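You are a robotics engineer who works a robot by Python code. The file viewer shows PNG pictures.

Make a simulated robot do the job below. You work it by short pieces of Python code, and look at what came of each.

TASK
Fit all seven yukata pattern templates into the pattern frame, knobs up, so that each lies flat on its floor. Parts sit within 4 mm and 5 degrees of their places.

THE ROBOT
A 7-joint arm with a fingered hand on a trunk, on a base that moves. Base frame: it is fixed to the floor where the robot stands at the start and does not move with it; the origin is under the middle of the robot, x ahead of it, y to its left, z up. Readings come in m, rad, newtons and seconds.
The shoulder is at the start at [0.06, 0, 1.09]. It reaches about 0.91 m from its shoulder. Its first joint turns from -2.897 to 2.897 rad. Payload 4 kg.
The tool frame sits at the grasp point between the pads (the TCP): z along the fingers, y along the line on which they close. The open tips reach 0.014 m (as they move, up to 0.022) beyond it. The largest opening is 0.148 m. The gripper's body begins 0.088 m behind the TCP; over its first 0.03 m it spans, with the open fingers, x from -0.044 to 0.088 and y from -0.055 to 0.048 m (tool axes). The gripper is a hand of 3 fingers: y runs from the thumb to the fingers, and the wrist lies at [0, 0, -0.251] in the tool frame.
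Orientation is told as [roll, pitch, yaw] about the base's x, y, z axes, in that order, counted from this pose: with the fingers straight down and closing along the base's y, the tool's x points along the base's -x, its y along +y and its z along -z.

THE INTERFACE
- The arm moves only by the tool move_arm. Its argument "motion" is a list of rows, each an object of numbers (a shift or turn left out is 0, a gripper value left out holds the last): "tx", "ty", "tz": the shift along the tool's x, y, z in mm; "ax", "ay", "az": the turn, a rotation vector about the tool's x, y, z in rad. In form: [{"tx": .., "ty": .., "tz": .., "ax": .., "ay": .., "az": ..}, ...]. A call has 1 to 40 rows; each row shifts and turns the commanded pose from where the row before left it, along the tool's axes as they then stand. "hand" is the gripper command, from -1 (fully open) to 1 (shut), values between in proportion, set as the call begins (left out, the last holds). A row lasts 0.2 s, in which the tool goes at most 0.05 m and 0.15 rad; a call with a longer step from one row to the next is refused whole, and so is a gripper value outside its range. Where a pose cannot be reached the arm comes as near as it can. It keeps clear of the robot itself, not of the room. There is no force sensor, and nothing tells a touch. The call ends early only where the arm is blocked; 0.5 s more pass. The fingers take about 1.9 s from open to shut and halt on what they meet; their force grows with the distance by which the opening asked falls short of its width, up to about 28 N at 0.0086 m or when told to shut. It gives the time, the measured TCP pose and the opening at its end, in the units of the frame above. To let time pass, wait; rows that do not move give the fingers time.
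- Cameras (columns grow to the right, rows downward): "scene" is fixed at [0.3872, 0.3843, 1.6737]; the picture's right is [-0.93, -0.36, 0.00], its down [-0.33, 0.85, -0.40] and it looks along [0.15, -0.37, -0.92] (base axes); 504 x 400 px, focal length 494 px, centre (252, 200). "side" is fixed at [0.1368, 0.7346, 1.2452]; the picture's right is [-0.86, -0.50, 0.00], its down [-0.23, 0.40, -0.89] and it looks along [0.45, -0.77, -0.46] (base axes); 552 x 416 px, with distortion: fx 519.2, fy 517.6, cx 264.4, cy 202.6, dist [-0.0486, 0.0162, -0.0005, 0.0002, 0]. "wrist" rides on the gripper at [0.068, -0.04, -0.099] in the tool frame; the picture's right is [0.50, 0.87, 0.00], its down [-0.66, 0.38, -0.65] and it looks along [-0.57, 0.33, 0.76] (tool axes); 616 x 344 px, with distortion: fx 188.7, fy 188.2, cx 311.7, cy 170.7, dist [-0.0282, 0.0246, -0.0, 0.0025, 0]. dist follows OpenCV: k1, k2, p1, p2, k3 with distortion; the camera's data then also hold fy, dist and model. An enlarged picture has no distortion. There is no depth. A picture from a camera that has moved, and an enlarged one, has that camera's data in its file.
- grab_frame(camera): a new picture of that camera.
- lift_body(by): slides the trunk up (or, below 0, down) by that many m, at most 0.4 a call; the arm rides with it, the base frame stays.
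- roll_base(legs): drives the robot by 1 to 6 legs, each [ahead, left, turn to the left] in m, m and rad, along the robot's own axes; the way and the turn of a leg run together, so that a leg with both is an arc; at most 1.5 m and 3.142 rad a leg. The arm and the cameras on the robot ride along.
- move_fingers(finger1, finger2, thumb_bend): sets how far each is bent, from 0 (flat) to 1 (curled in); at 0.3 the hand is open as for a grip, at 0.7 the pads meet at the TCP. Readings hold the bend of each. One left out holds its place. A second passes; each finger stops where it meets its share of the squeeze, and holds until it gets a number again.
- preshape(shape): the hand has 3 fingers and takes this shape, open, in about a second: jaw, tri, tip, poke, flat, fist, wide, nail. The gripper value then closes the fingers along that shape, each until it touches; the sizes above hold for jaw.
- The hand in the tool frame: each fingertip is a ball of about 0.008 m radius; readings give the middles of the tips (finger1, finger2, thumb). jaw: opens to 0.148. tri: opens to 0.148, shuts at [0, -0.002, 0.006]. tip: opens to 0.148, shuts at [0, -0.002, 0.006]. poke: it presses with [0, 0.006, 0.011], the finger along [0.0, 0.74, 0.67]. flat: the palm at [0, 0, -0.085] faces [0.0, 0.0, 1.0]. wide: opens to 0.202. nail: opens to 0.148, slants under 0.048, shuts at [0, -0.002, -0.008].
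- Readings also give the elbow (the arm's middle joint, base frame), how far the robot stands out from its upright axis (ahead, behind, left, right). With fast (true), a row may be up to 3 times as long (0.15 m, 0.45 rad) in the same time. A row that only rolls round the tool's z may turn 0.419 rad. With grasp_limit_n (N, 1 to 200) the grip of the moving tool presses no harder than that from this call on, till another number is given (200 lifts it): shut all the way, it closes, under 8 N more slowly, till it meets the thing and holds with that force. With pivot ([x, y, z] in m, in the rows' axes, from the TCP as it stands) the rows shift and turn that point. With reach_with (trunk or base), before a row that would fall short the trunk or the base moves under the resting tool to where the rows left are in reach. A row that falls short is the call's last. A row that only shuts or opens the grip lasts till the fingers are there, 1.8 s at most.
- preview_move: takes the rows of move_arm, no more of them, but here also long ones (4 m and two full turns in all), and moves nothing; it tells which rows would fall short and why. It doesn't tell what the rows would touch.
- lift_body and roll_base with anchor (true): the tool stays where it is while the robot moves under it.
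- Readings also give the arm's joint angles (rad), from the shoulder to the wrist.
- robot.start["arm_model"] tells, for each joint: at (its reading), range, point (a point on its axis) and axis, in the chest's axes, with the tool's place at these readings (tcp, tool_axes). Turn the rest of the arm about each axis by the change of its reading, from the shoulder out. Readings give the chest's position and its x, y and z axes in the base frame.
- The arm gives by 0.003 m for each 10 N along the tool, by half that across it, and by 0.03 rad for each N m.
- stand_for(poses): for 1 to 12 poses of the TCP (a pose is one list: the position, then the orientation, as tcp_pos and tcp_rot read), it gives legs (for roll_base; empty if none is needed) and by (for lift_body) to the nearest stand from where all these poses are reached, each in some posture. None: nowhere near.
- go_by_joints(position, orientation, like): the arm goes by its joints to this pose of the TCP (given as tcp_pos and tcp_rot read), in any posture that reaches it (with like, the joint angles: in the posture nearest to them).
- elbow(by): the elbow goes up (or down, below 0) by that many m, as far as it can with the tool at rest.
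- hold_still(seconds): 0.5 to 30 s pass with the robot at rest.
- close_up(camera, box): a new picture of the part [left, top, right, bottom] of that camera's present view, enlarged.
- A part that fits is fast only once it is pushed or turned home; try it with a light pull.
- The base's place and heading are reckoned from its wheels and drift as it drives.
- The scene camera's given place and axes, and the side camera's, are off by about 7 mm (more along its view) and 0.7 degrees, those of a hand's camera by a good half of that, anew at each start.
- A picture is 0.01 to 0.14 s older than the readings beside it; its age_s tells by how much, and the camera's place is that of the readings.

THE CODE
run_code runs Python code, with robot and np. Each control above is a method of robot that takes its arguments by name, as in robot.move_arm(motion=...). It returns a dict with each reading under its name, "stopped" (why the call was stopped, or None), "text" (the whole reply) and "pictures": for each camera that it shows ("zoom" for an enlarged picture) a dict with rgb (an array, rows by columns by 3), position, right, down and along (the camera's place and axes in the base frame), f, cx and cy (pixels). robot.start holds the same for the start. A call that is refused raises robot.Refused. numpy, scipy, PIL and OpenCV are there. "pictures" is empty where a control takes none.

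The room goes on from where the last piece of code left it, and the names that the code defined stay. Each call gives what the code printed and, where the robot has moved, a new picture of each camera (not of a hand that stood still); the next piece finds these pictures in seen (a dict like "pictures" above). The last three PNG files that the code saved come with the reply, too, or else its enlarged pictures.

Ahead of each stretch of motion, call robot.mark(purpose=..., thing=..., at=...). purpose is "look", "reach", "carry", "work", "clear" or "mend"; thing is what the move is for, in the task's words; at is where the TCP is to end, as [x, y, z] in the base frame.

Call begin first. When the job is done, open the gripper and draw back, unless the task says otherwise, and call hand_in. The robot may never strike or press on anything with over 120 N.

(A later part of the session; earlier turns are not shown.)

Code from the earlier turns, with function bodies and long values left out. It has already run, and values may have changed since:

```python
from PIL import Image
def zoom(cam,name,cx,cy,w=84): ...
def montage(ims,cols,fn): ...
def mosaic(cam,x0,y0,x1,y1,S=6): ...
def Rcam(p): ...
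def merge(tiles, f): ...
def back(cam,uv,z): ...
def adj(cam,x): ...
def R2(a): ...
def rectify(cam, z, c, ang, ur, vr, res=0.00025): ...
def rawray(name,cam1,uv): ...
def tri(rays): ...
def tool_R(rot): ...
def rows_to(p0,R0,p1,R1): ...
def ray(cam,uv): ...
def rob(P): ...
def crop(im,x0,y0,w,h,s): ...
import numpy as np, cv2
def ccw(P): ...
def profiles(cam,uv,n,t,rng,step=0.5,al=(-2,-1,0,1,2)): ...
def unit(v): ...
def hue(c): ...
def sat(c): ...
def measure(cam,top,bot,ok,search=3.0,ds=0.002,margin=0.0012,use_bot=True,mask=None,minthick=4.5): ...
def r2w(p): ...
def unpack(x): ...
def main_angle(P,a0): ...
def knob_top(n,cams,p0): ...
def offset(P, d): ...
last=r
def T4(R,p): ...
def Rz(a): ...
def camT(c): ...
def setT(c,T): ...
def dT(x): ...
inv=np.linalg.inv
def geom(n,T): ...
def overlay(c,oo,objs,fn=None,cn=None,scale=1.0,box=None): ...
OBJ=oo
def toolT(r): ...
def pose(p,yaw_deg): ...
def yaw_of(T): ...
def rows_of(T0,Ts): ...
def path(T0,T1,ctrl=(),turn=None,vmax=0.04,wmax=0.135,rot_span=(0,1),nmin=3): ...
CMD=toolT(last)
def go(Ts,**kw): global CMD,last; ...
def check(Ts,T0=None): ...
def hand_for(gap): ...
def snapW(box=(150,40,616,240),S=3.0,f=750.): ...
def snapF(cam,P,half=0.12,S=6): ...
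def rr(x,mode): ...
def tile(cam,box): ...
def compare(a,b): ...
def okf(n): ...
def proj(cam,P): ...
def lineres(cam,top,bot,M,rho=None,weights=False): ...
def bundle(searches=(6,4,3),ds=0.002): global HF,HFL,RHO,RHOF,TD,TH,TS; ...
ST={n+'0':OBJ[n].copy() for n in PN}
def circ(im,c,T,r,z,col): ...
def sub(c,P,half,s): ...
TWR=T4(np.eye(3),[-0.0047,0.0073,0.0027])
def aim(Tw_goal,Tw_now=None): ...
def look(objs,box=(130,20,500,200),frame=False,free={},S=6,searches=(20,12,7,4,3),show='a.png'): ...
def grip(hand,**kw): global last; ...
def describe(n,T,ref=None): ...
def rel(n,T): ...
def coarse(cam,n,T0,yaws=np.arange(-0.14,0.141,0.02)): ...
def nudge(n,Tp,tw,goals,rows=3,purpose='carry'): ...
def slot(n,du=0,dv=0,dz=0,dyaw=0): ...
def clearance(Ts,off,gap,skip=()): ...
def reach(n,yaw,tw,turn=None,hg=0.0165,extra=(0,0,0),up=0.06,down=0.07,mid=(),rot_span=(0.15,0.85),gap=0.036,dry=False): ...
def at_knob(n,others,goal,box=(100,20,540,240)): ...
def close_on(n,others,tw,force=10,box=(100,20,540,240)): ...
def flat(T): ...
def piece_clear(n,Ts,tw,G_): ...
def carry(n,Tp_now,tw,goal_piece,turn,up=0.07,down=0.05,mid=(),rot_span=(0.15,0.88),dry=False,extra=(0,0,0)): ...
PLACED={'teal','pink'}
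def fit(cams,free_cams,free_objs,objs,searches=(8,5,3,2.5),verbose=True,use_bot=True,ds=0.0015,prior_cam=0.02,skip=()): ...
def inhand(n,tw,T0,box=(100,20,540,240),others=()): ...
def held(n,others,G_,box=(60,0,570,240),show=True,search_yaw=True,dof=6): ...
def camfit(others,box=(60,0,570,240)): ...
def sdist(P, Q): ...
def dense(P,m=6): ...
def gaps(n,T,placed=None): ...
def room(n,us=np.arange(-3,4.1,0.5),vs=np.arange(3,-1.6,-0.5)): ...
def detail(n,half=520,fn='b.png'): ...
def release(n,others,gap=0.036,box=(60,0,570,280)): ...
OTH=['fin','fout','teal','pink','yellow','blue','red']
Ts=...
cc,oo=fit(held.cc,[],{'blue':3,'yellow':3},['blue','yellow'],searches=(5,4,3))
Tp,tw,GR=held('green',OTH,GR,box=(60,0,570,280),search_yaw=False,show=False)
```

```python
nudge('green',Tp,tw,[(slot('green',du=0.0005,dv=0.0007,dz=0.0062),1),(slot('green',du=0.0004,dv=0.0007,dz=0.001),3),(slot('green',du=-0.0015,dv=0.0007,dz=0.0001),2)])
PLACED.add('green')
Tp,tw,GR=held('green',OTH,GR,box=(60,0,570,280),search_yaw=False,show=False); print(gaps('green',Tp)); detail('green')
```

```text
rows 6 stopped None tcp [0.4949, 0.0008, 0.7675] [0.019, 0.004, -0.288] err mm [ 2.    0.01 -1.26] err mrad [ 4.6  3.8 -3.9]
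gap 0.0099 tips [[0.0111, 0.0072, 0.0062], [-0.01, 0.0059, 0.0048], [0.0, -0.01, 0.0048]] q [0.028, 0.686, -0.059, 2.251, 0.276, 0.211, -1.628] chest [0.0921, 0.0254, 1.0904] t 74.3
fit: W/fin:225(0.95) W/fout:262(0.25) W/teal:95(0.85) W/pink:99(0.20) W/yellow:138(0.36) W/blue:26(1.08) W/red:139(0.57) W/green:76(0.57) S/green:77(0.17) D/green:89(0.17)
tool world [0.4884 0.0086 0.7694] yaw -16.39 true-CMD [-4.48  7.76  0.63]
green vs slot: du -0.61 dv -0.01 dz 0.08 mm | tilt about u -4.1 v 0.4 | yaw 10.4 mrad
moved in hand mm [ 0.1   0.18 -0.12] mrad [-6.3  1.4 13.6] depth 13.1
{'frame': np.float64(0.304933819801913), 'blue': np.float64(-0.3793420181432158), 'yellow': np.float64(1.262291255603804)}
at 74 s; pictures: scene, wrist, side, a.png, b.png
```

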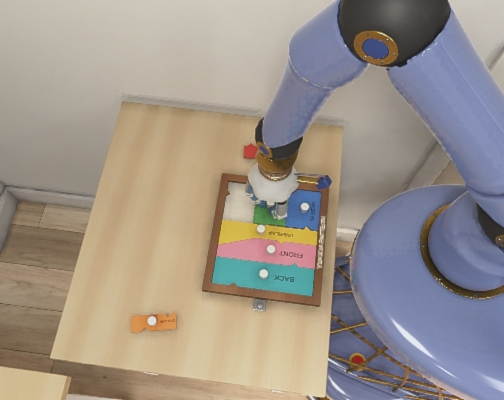

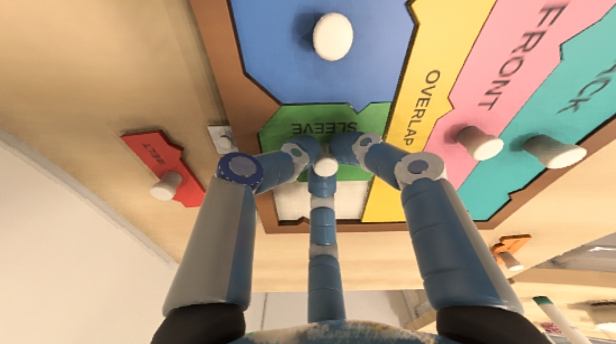

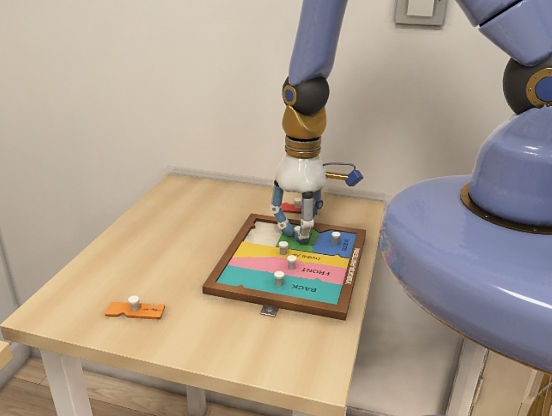

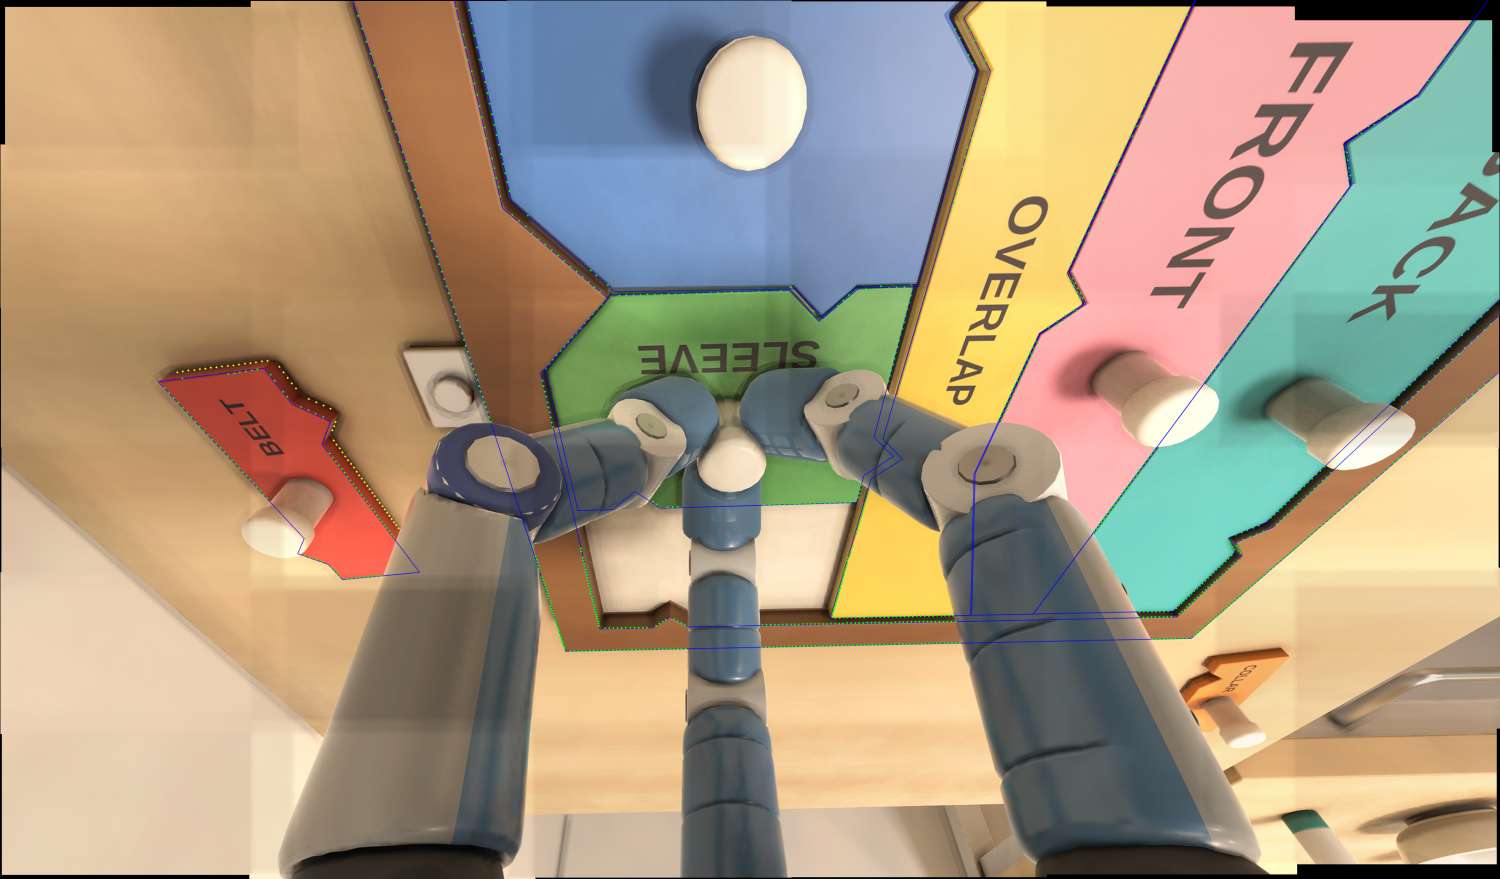

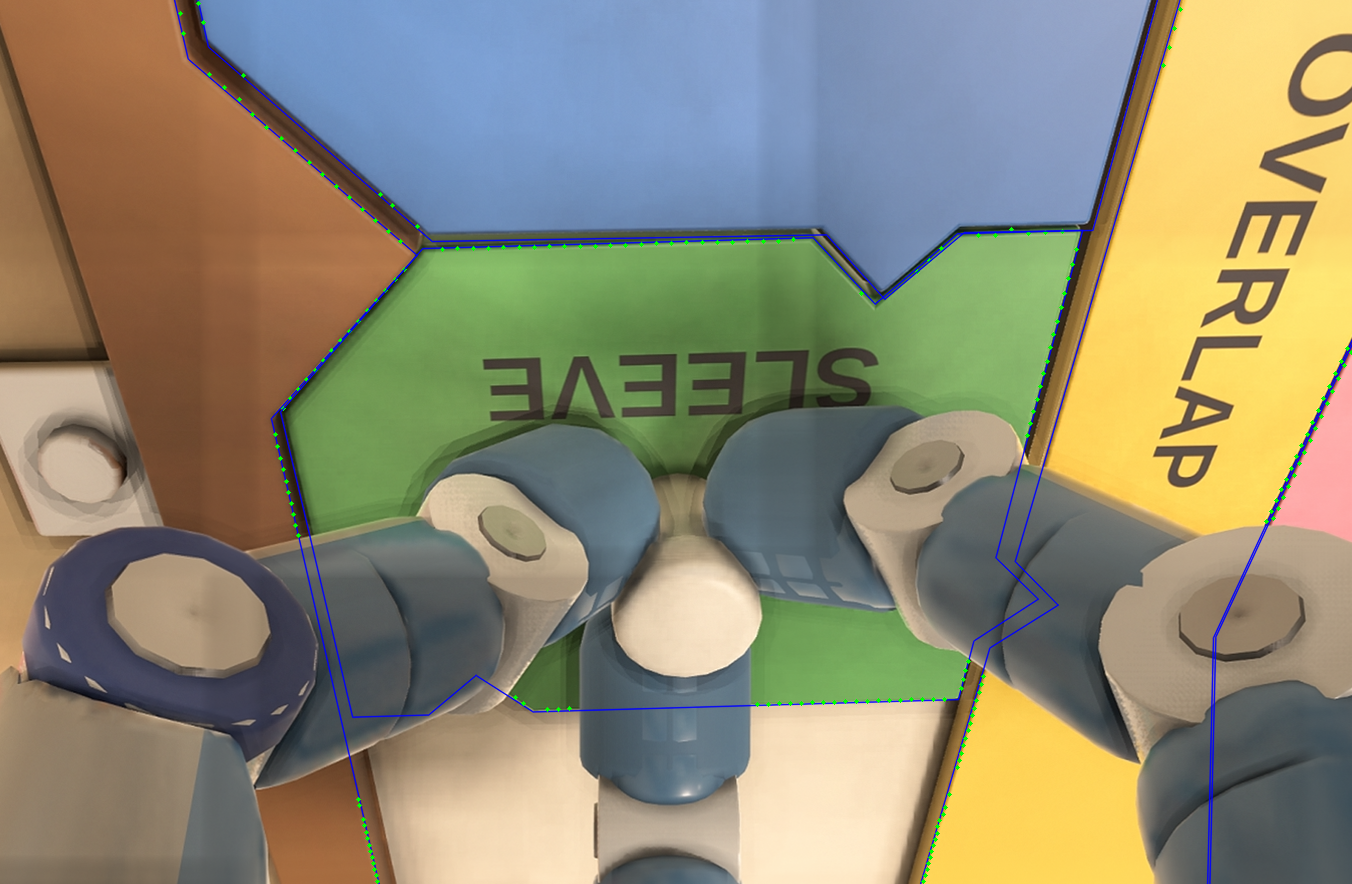

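```python
tw=release('green',OTH)
cc,oo=fit(held.cc,['W'],{'blue':3,'green':3},['blue','green','fin','fout','yellow','pink','red'],searches=(10,7,5,4))
for n in ('blue','green'): rel(n,oo[n]); OBJ[n]=oo[n]
held.cc=cc; detail('green')
reach('red',-99.4,tw,turn=-83,hg=0.0165,extra=(0.0,0.0,0.0005),dry=True)
```

```text
least finger-knob clearance mm 23.2 ('yellow', 0)
gap 0.0372 tips [[0.0221, 0.0133, 0.0056], [-0.0214, 0.0134, 0.0064], [0.0008, -0.026, 0.006]] bend [0.6, 0.61, 0.6] tcp [0.4948, 0.0007, 0.7679] [0.017, 0.003, -0.285] t 75.6 None
fit: W/fin:217(1.03) W/fout:273(0.22) W/teal:68(0.89) W/pink:109(0.50) W/yellow:180(0.32) W/blue:21(2.36) W/red:73(0.45) W/green:80(0.51) S/green:56(0.24) D/green:94(0.23)
tool world [0.4884 0.0078 0.7695] yaw -16.37 true-CMD [-4.49  7.04  0.76]
green vs slot: du -0.47 dv -0.43 dz 0.00 mm | tilt about u 0.0 v 0.0 | yaw 1.7 mrad
moved in hand mm [ 0.32  0.29 -0.21] mrad [ 4.4 -0.4 -9.2] depth 13.3
{'frame': np.float64(0.15429417943928952), 'blue': np.float64(-0.19955410007439767), 'yellow': np.float64(2.020240990792839)}
fit: W/blue:51(1.04) W/green:101(0.72) W/fin:217(1.03) W/fout:271(0.15) W/yellow:200(0.48) W/pink:123(1.37) W/red:79(0.50) S/blue:146(0.29) S/green:55(0.19) D/blue:94(0.17) D/green:90(0.27)
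blue vs slot: du -0.42 dv 0.03 dz 0.00 mm | tilt about u 0.0 v 0.0 | yaw 0.3 mrad
green vs slot: du -0.44 dv -0.41 dz 0.00 mm | tilt about u 0.0 v 0.0 | yaw 2.5 mrad
z [0.779 0.797 0.805 0.811 0.815 0.817 0.818 0.819 0.818 0.817 0.814 0.81  0.803 0.793 0.773 0.764]
yaw [-16. -18. -25. -32. -38. -45. -52. -58. -65. -72. -79. -85. -92. -98. -99. -99.]
least finger-knob clearance mm 7.4 ('green', 0)
every row is in reach
at 76 s; pictures: scene, wrist, side, a.png, b.png
```

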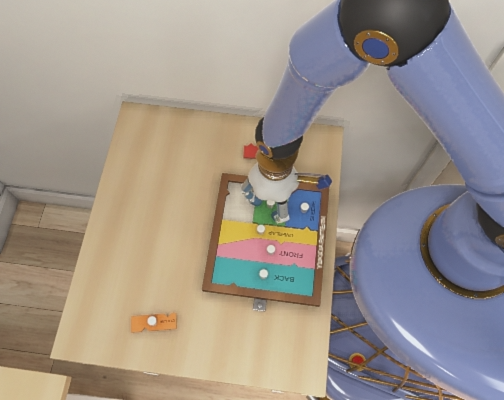

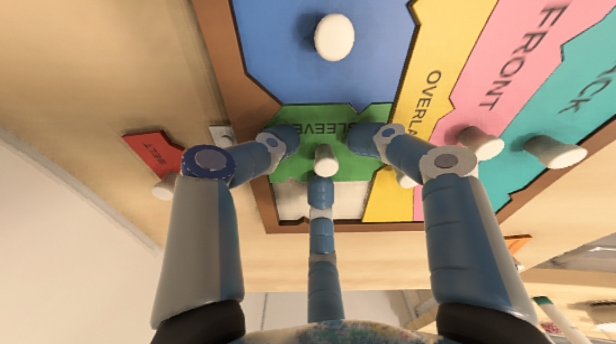

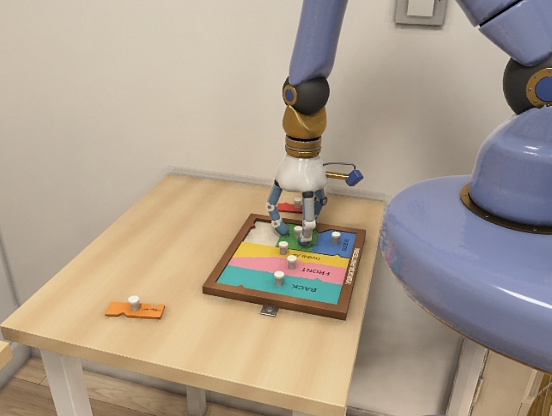

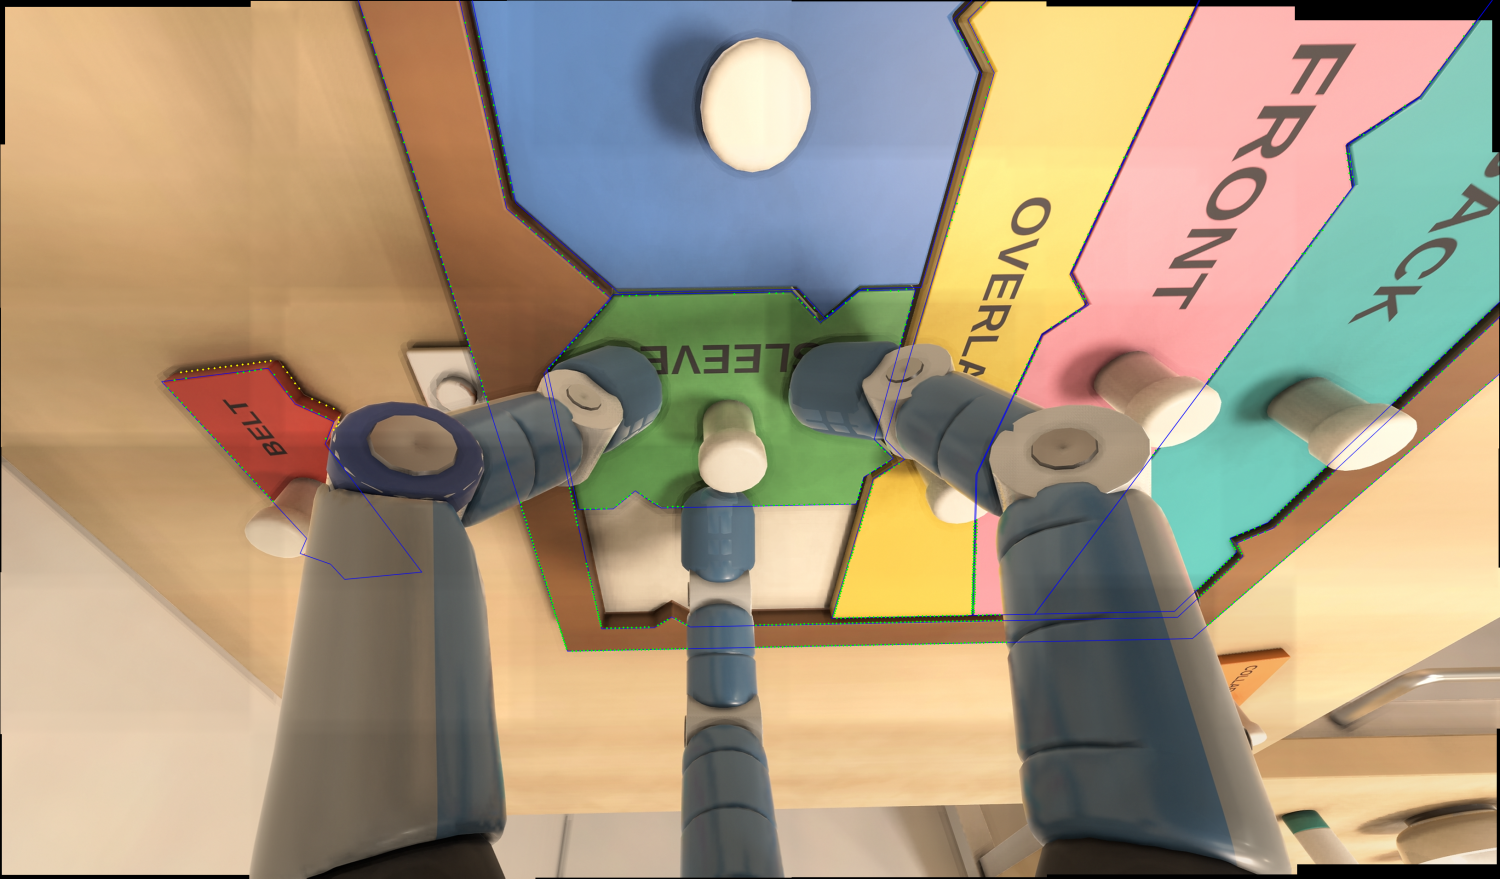

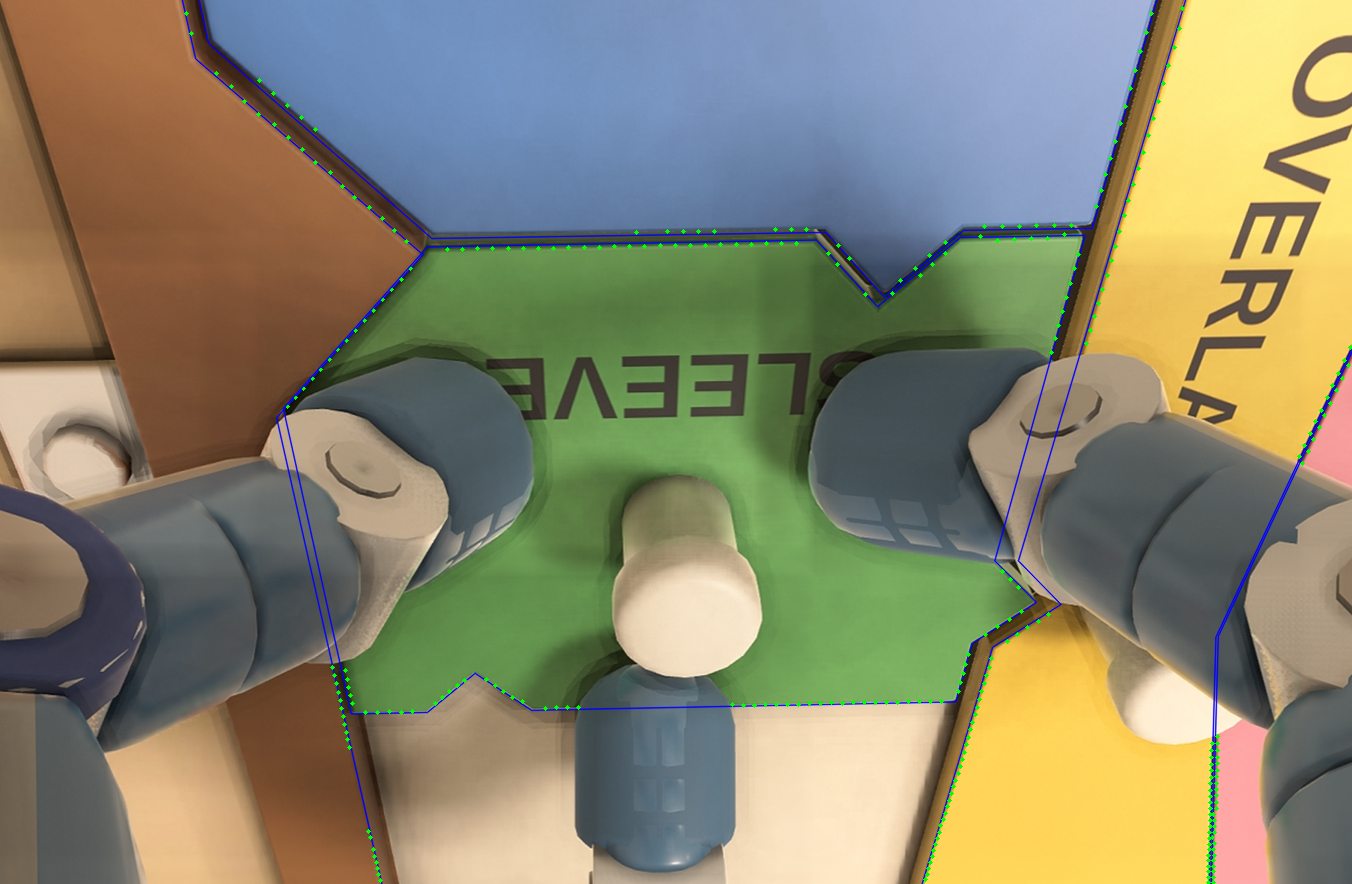

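```python
goal=reach('red',-99.4,tw,turn=-83,hg=0.0165,extra=(-0.0005,-0.001,0.0008))
if goal is not None:
    print(last['elbow'])
    tw=camfit(['red','fout','fin','green','blue'],box=(60,0,570,280)); print('tool - knob mm',np.round((tw[:3,3]-OBJ['red'][:3,3])*1000,2))
    d=robot.close_up(camera='wrist',box=[220,80,426,200])['pictures']['zoom']; Image.fromarray(d['rgb']).save('a.png')
```

```text
z [0.779 0.797 0.805 0.811 0.815 0.817 0.819 0.819 0.818 0.817 0.814 0.81  0.804 0.793 0.773 0.765]
yaw [-16. -18. -25. -32. -38. -45. -52. -58. -65. -72. -79. -85. -92. -98. -99. -99.]
least finger-knob clearance mm 7.4 ('green', 1)
every row is in reach
rows 16 stopped None tcp [0.5536, -0.1133, 0.7637] [-0.006, 0.001, -1.735] err mm [ 0.68  0.18 -0.94] err mrad [ 2.3  3.1 -1.7]
gap 0.0363 tips [[0.0221, 0.0133, 0.0056], [-0.0214, 0.0134, 0.0064], [0.0008, -0.026, 0.006]] q [-0.03, 0.859, -0.442, 1.948, 0.737, 0.504, -0.778] chest [0.0921, 0.0252, 1.0906] t 79.2
[0.4309, 0.0187, 1.2854]
fit: W/red:30(0.64) W/fout:66(0.15) W/fin:13(5.53)
tool world [ 0.5483 -0.1053  0.7658] vs predicted mm [-0.6   0.67 -0.58] mrad [-4.7 -0.3  0.3] true-CMD [-4.62  8.15  1.18]
tool - knob mm [-0.63  0.11 17.72]
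at 79 s; pictures: scene, wrist, side, a.png
```

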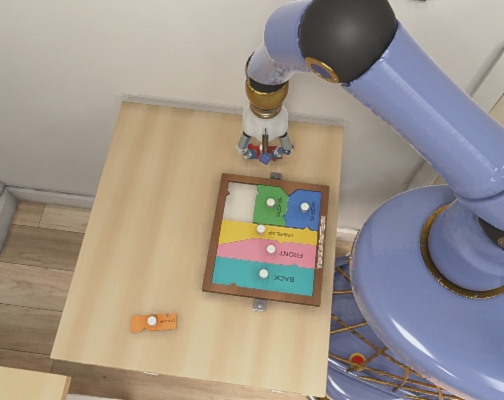

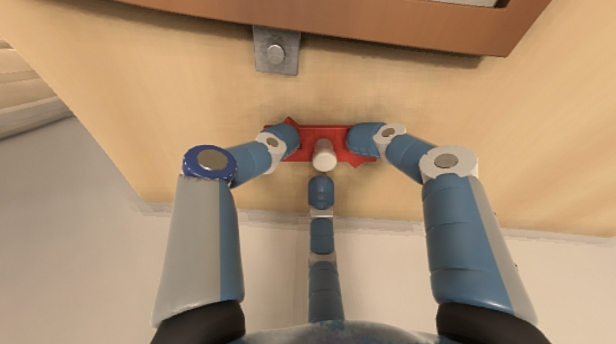

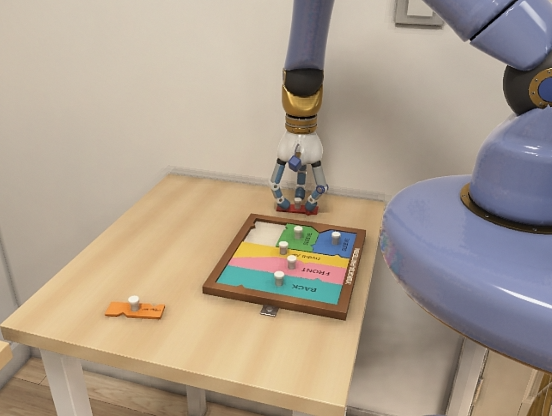

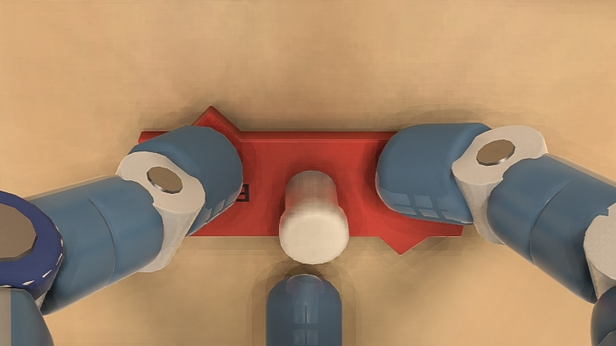

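```python
T1=CMD.copy(); T1[2,3]-=0.0013
rows=rows_of(CMD,[T1])+[{'tx':0}]*5
r=robot.move_arm(motion=rows,hand=1,grasp_limit_n=10); last=r; CMD=T1
print('gap',r['finger_gap'],r['fingertips'],r['tcp_pos'],r['clock'],r['stopped'])
tw=camfit(['fout','fin'],box=(0,0,616,120))
tw2=TWR@toolT(last); tw2[:3,3]+=[-0.0006,0.0007,-0.0006]
Tp,tw=inhand('red',tw2,ST['red0'],box=(60,0,570,240),others=['fout'])
```

```text
gap 0.011 [[0.0107, 0.0057, 0.0054], [-0.0106, 0.0056, 0.005], [0.0001, -0.011, 0.0045]] [0.5531, -0.113, 0.7615] 80.8 None
fit: W/fout:65(0.09) W/fin:14(0.13)
tool world [ 0.5513 -0.1039  0.7603] vs predicted mm [ 2.92  1.77 -3.87] mrad [-1.6 -3.2  1. ] true-CMD [-1.6   9.55 -3.01]
fit: W/red:113(0.40) W/fout:138(0.18) S/red:63(0.21) D/red:124(0.32)
red shift mm [-0.2  -0.12  2.01] rot mrad [-19.4   8.9  27.5]
in tool mm [-1.01  0.83 14.29]
at 81 s; pictures: scene, wrist, side, a.png
```

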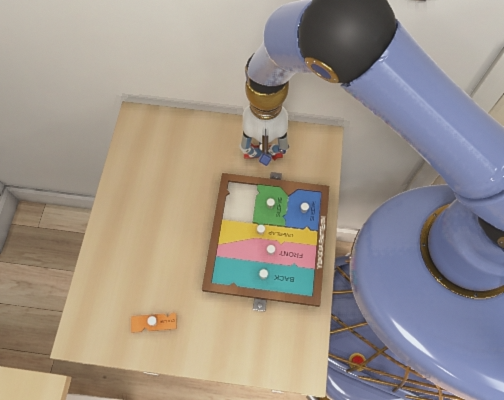

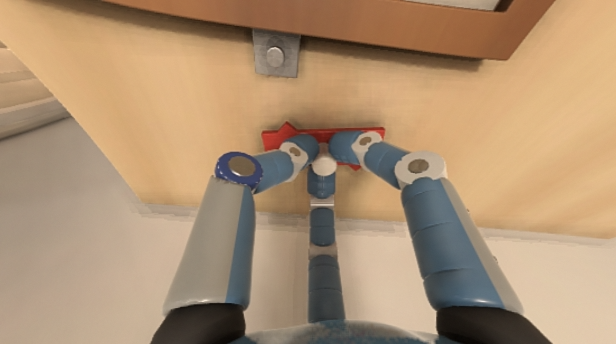

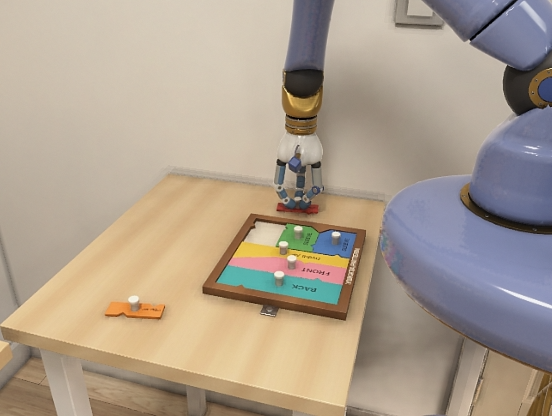

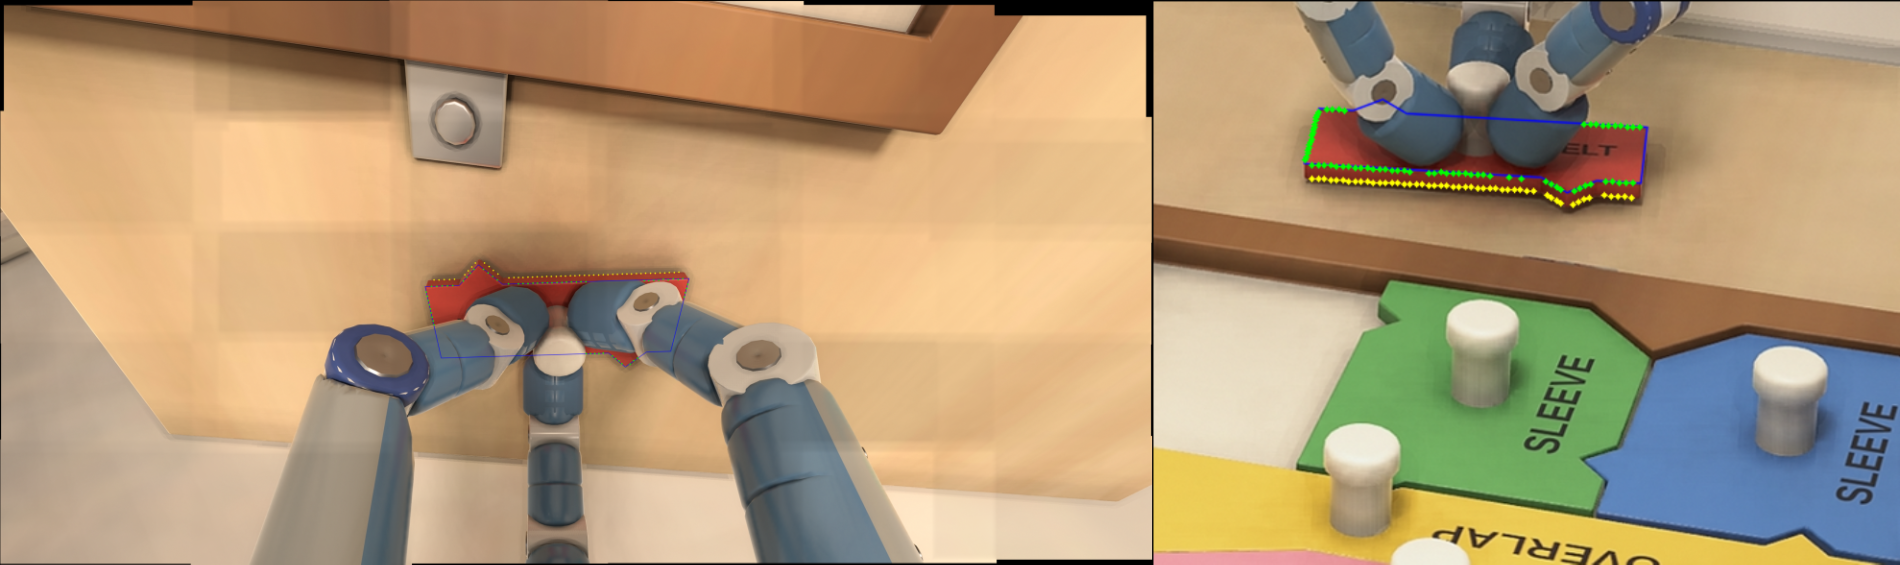

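```python
print('true-CMD',(tw[:3,3]-CMD[:3,3])*1000)
room('red',us=np.arange(-1,5.1,1.0))
off=tw[:3,3]-CMD[:3,3]
Ts,GR=carry('red',Tp,tw,slot('red',du=0.004,dv=0.0008,dz=0.011),turn=82,up=0.06,down=0.045,extra=off-np.array([-0.005,0.008,0.0003]))
OTH=['fin','fout','teal','pink','yellow','blue','green']
if Ts is not None:
    Tp,tw,GR=held('red',OTH,GR,box=(60,0,570,280)); print(gaps('red',Tp))
```

```text
true-CMD [-4.8345  9.1123  1.056 ]
       3.0   2.5   2.0   1.5   1.0   0.5   0.0  -0.5  -1.0  -1.5
 5.0  -0.5   0.0   0.5   1.0   1.5   1.3   0.8   0.3  -0.2  -0.7
 4.0  -0.5   0.0   0.5   1.0   1.5   1.3   0.8   0.3  -0.2  -0.7
 3.0  -0.5   0.0   0.5   1.0   1.5   1.3   0.8   0.3  -0.2  -0.7
 2.0  -0.5   0.0   0.5   1.0   1.5   1.3   0.8   0.3  -0.2  -0.7
 1.0  -0.6  -0.2   0.1   0.5   0.8   1.2   0.8   0.3  -0.2  -0.7
 0.0  -1.3  -0.9  -0.6  -0.2   0.1   0.5   0.8   0.3  -0.2  -0.7
-1.0  -2.0  -1.7  -1.3  -0.9  -0.6  -0.2   0.1   0.1  -0.2  -0.7
z [0.772 0.79  0.8   0.806 0.81  0.813 0.814 0.815 0.814 0.813 0.811 0.807 0.8   0.789 0.781]
yaw [-99. -98. -91. -84. -77. -70. -63. -56. -49. -42. -35. -28. -21. -17. -17.]
least template-knob clearance mm 21.3 ('yellow', 14)
least finger-knob clearance mm 25.5 ('yellow', 14)
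every row is in reach
rows 15 stopped None tcp [0.5433, 0.013, 0.7804] [0.003, 0.022, -0.309] err mm [-0.31  0.61 -0.81] err mrad [ 0.8  2.  -4.6]
gap 0.0111 tips [[0.0107, 0.0057, 0.0054], [-0.0106, 0.0056, 0.005], [0.0001, -0.011, 0.0045]] q [-0.094, 0.717, -0.148, 2.066, 0.274, 0.394, -1.538] chest [0.0918, 0.0247, 1.0899] t 84.2
fit: W/fin:173(0.97) W/fout:227(0.15) W/teal:85(0.61) W/pink:99(0.21) W/yellow:61(0.25) W/green:87(0.51) W/red:94(0.21) S/red:50(0.28) D/red:116(0.17)
tool world [0.538  0.0208 0.7825] yaw -17.53 true-CMD [-5.59  8.42  1.3 ]
red vs slot: du 3.31 dv 1.20 dz 13.13 mm | tilt about u -9.2 v 5.9 | yaw -22.1 mrad
moved in hand mm [-0.17 -0.11  1.13] mrad [ -5.6   2.6 -19.6] depth 13.2
{'frame': np.float64(1.6855969947197786), 'green': np.float64(1.617439460366419), 'yellow': np.float64(1.0192269956420172)}
at 84 s; pictures: scene, wrist, side, a.png, b.png
```

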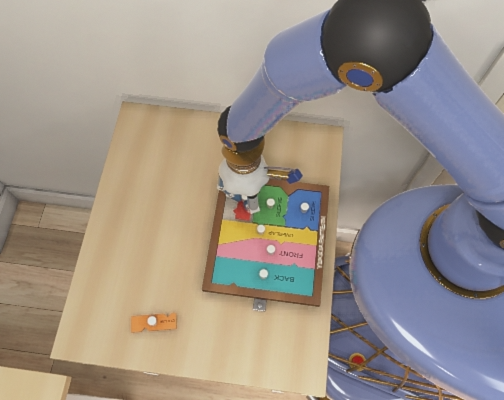

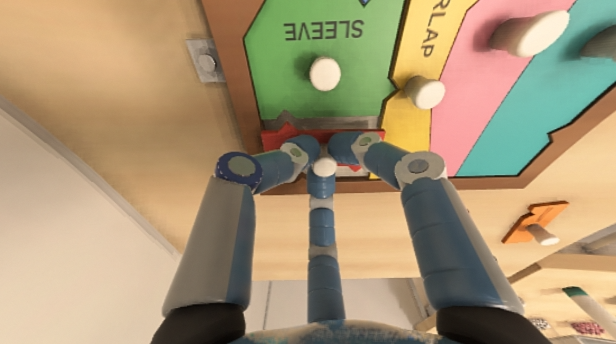

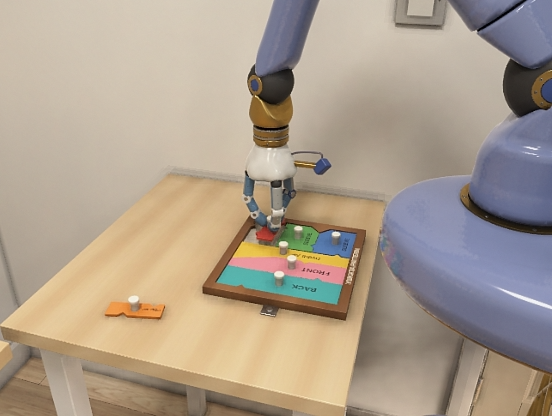

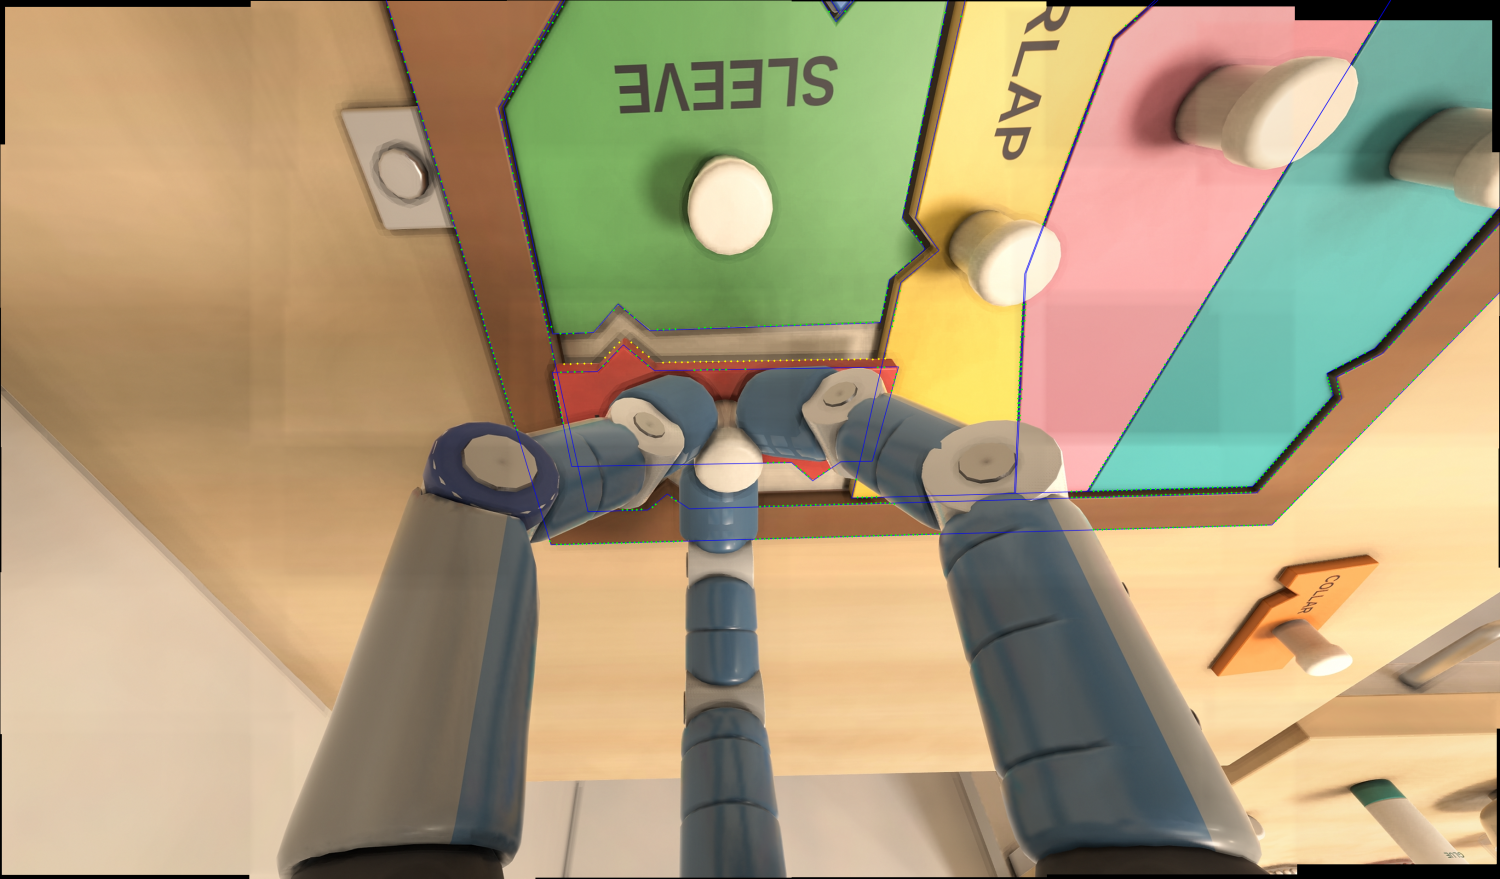

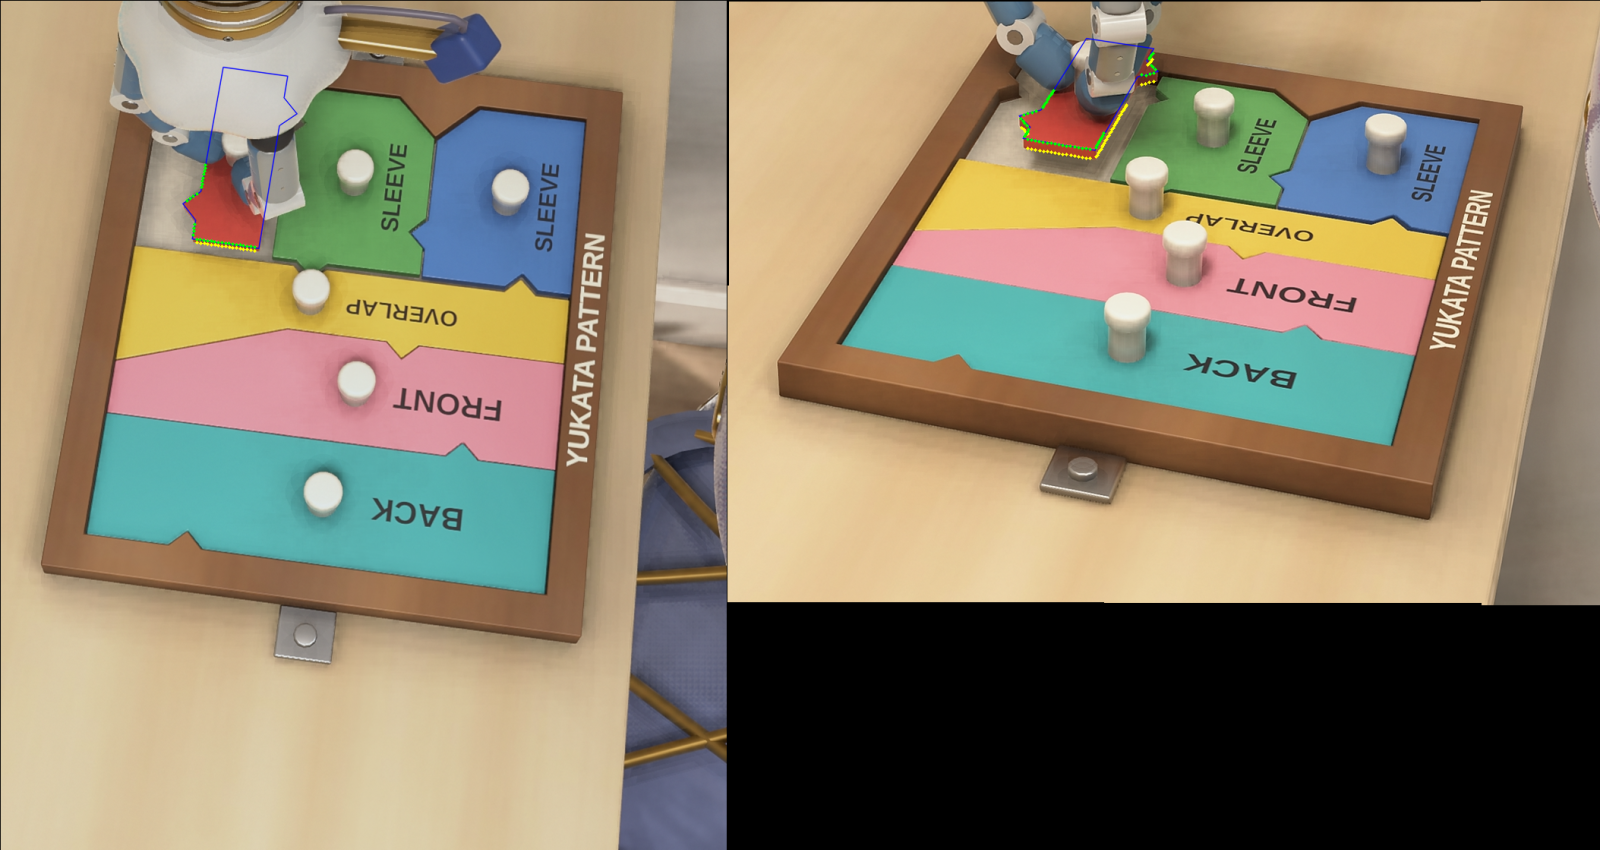

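```python
nudge('red',Tp,tw,[(slot('red',du=0.0033,dv=0.0009,dz=0.008),2),(slot('red',du=0.003,dv=0.0009,dz=0.001),3)])
PLACED.add('red')
Tp,tw,GR=held('red',OTH,GR,box=(60,0,570,280),search_yaw=False,show=False); print(gaps('red',Tp))
d=inv(slot('red'))@Tp
if d[2,3]<0.0022 and np.abs(d[2,:2]).max()<0.03:
    nudge('red',Tp,tw,[(slot('red',du=0.0,dv=0.0003,dz=0.0005),2),(slot('red',du=-0.0026,dv=0.0004,dz=0.0003),2)])
    Tp,tw,GR=held('red',['fin','fout','teal','pink','yellow'],GR,box=(60,0,570,280),search_yaw=False,show=False)
    cc,oo=fit(held.cc,[],{'blue':3,'green':3},['blue','green'],searches=(14,9,6,4))
    for n in ('blue','green'): rel(n,oo[n]); OBJ[n]=oo[n]
    print(gaps('red',Tp))
detail('red')
```

```text
rows 5 stopped None tcp [0.5437, 0.0131, 0.7678] [0.011, 0.024, -0.283] err mm [ 0.36  1.23 -1.27] err mrad [-1.4  5.1 -0.9]
gap 0.0111 tips [[0.0107, 0.0057, 0.0054], [-0.0106, 0.0056, 0.005], [0.0001, -0.011, 0.0045]] q [-0.063, 0.75, -0.117, 2.059, 0.272, 0.367, -1.569] chest [0.0919, 0.0248, 1.0899] t 85.4
fit: W/fin:190(1.12) W/fout:218(0.18) W/teal:78(0.58) W/pink:98(0.21) W/yellow:70(0.18) W/green:85(0.77) W/red:49(0.71) S/red:33(0.22) D/red:61(0.19)
tool world [0.5377 0.0202 0.7698] yaw -16.15 true-CMD [-5.64  8.29  0.75]
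red vs slot: du 3.06 dv 0.84 dz 0.42 mm | tilt about u 1.4 v 12.0 | yaw -0.5 mrad
moved in hand mm [ 0.16  0.05 -0.03] mrad [ 0.9 10.3 -2.3] depth 13.2
{'frame': np.float64(1.633215880213741), 'green': np.float64(2.379270625530644), 'yellow': np.float64(1.6770022978579735)}
rows 4 stopped None tcp [0.5379, 0.0117, 0.7681] [0.022, 0.006, -0.283] err mm [ 0.1   1.64 -0.84] err mrad [ 2.7 -3.3 -1.5]
gap 0.0111 tips [[0.0107, 0.0057, 0.0054], [-0.0106, 0.0056, 0.005], [0.0001, -0.011, 0.0045]] q [-0.037, 0.737, -0.096, 2.096, 0.278, 0.326, -1.59] chest [0.0919, 0.0247, 1.0899] t 86.4
fit: W/fin:192(1.20) W/fout:222(0.18) W/teal:81(0.53) W/pink:103(0.20) W/yellow:74(0.16) W/red:51(0.19) S/red:43(0.43) D/red:45(0.12)
tool world [0.5328 0.0188 0.7696] yaw -16.1 true-CMD [-4.95  8.69  0.69]
red vs slot: du -1.84 dv 0.67 dz 0.37 mm | tilt about u -0.2 v -10.3 | yaw -1.4 mrad
moved in hand mm [-0.09  0.    0.12] mrad [-3.6 -4.3 -1.7] depth 13.1
fit: W/blue:3(1.65) W/green:103(0.49) S/blue:162(0.36) S/green:91(0.21) D/blue:114(0.26) D/green:102(0.32)
blue vs slot: du -0.43 dv 0.11 dz 0.00 mm | tilt about u 0.0 v 0.0 | yaw 1.7 mrad
green vs slot: du -1.17 dv 0.37 dz 0.00 mm | tilt about u 0.0 v 0.0 | yaw 2.2 mrad
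{'frame': np.float64(1.449168822562482), 'green': np.float64(-0.026080999755142054), 'yellow': np.float64(1.8400411619826327)}
at 86 s; pictures: scene, wrist, side, a.png, b.png
```

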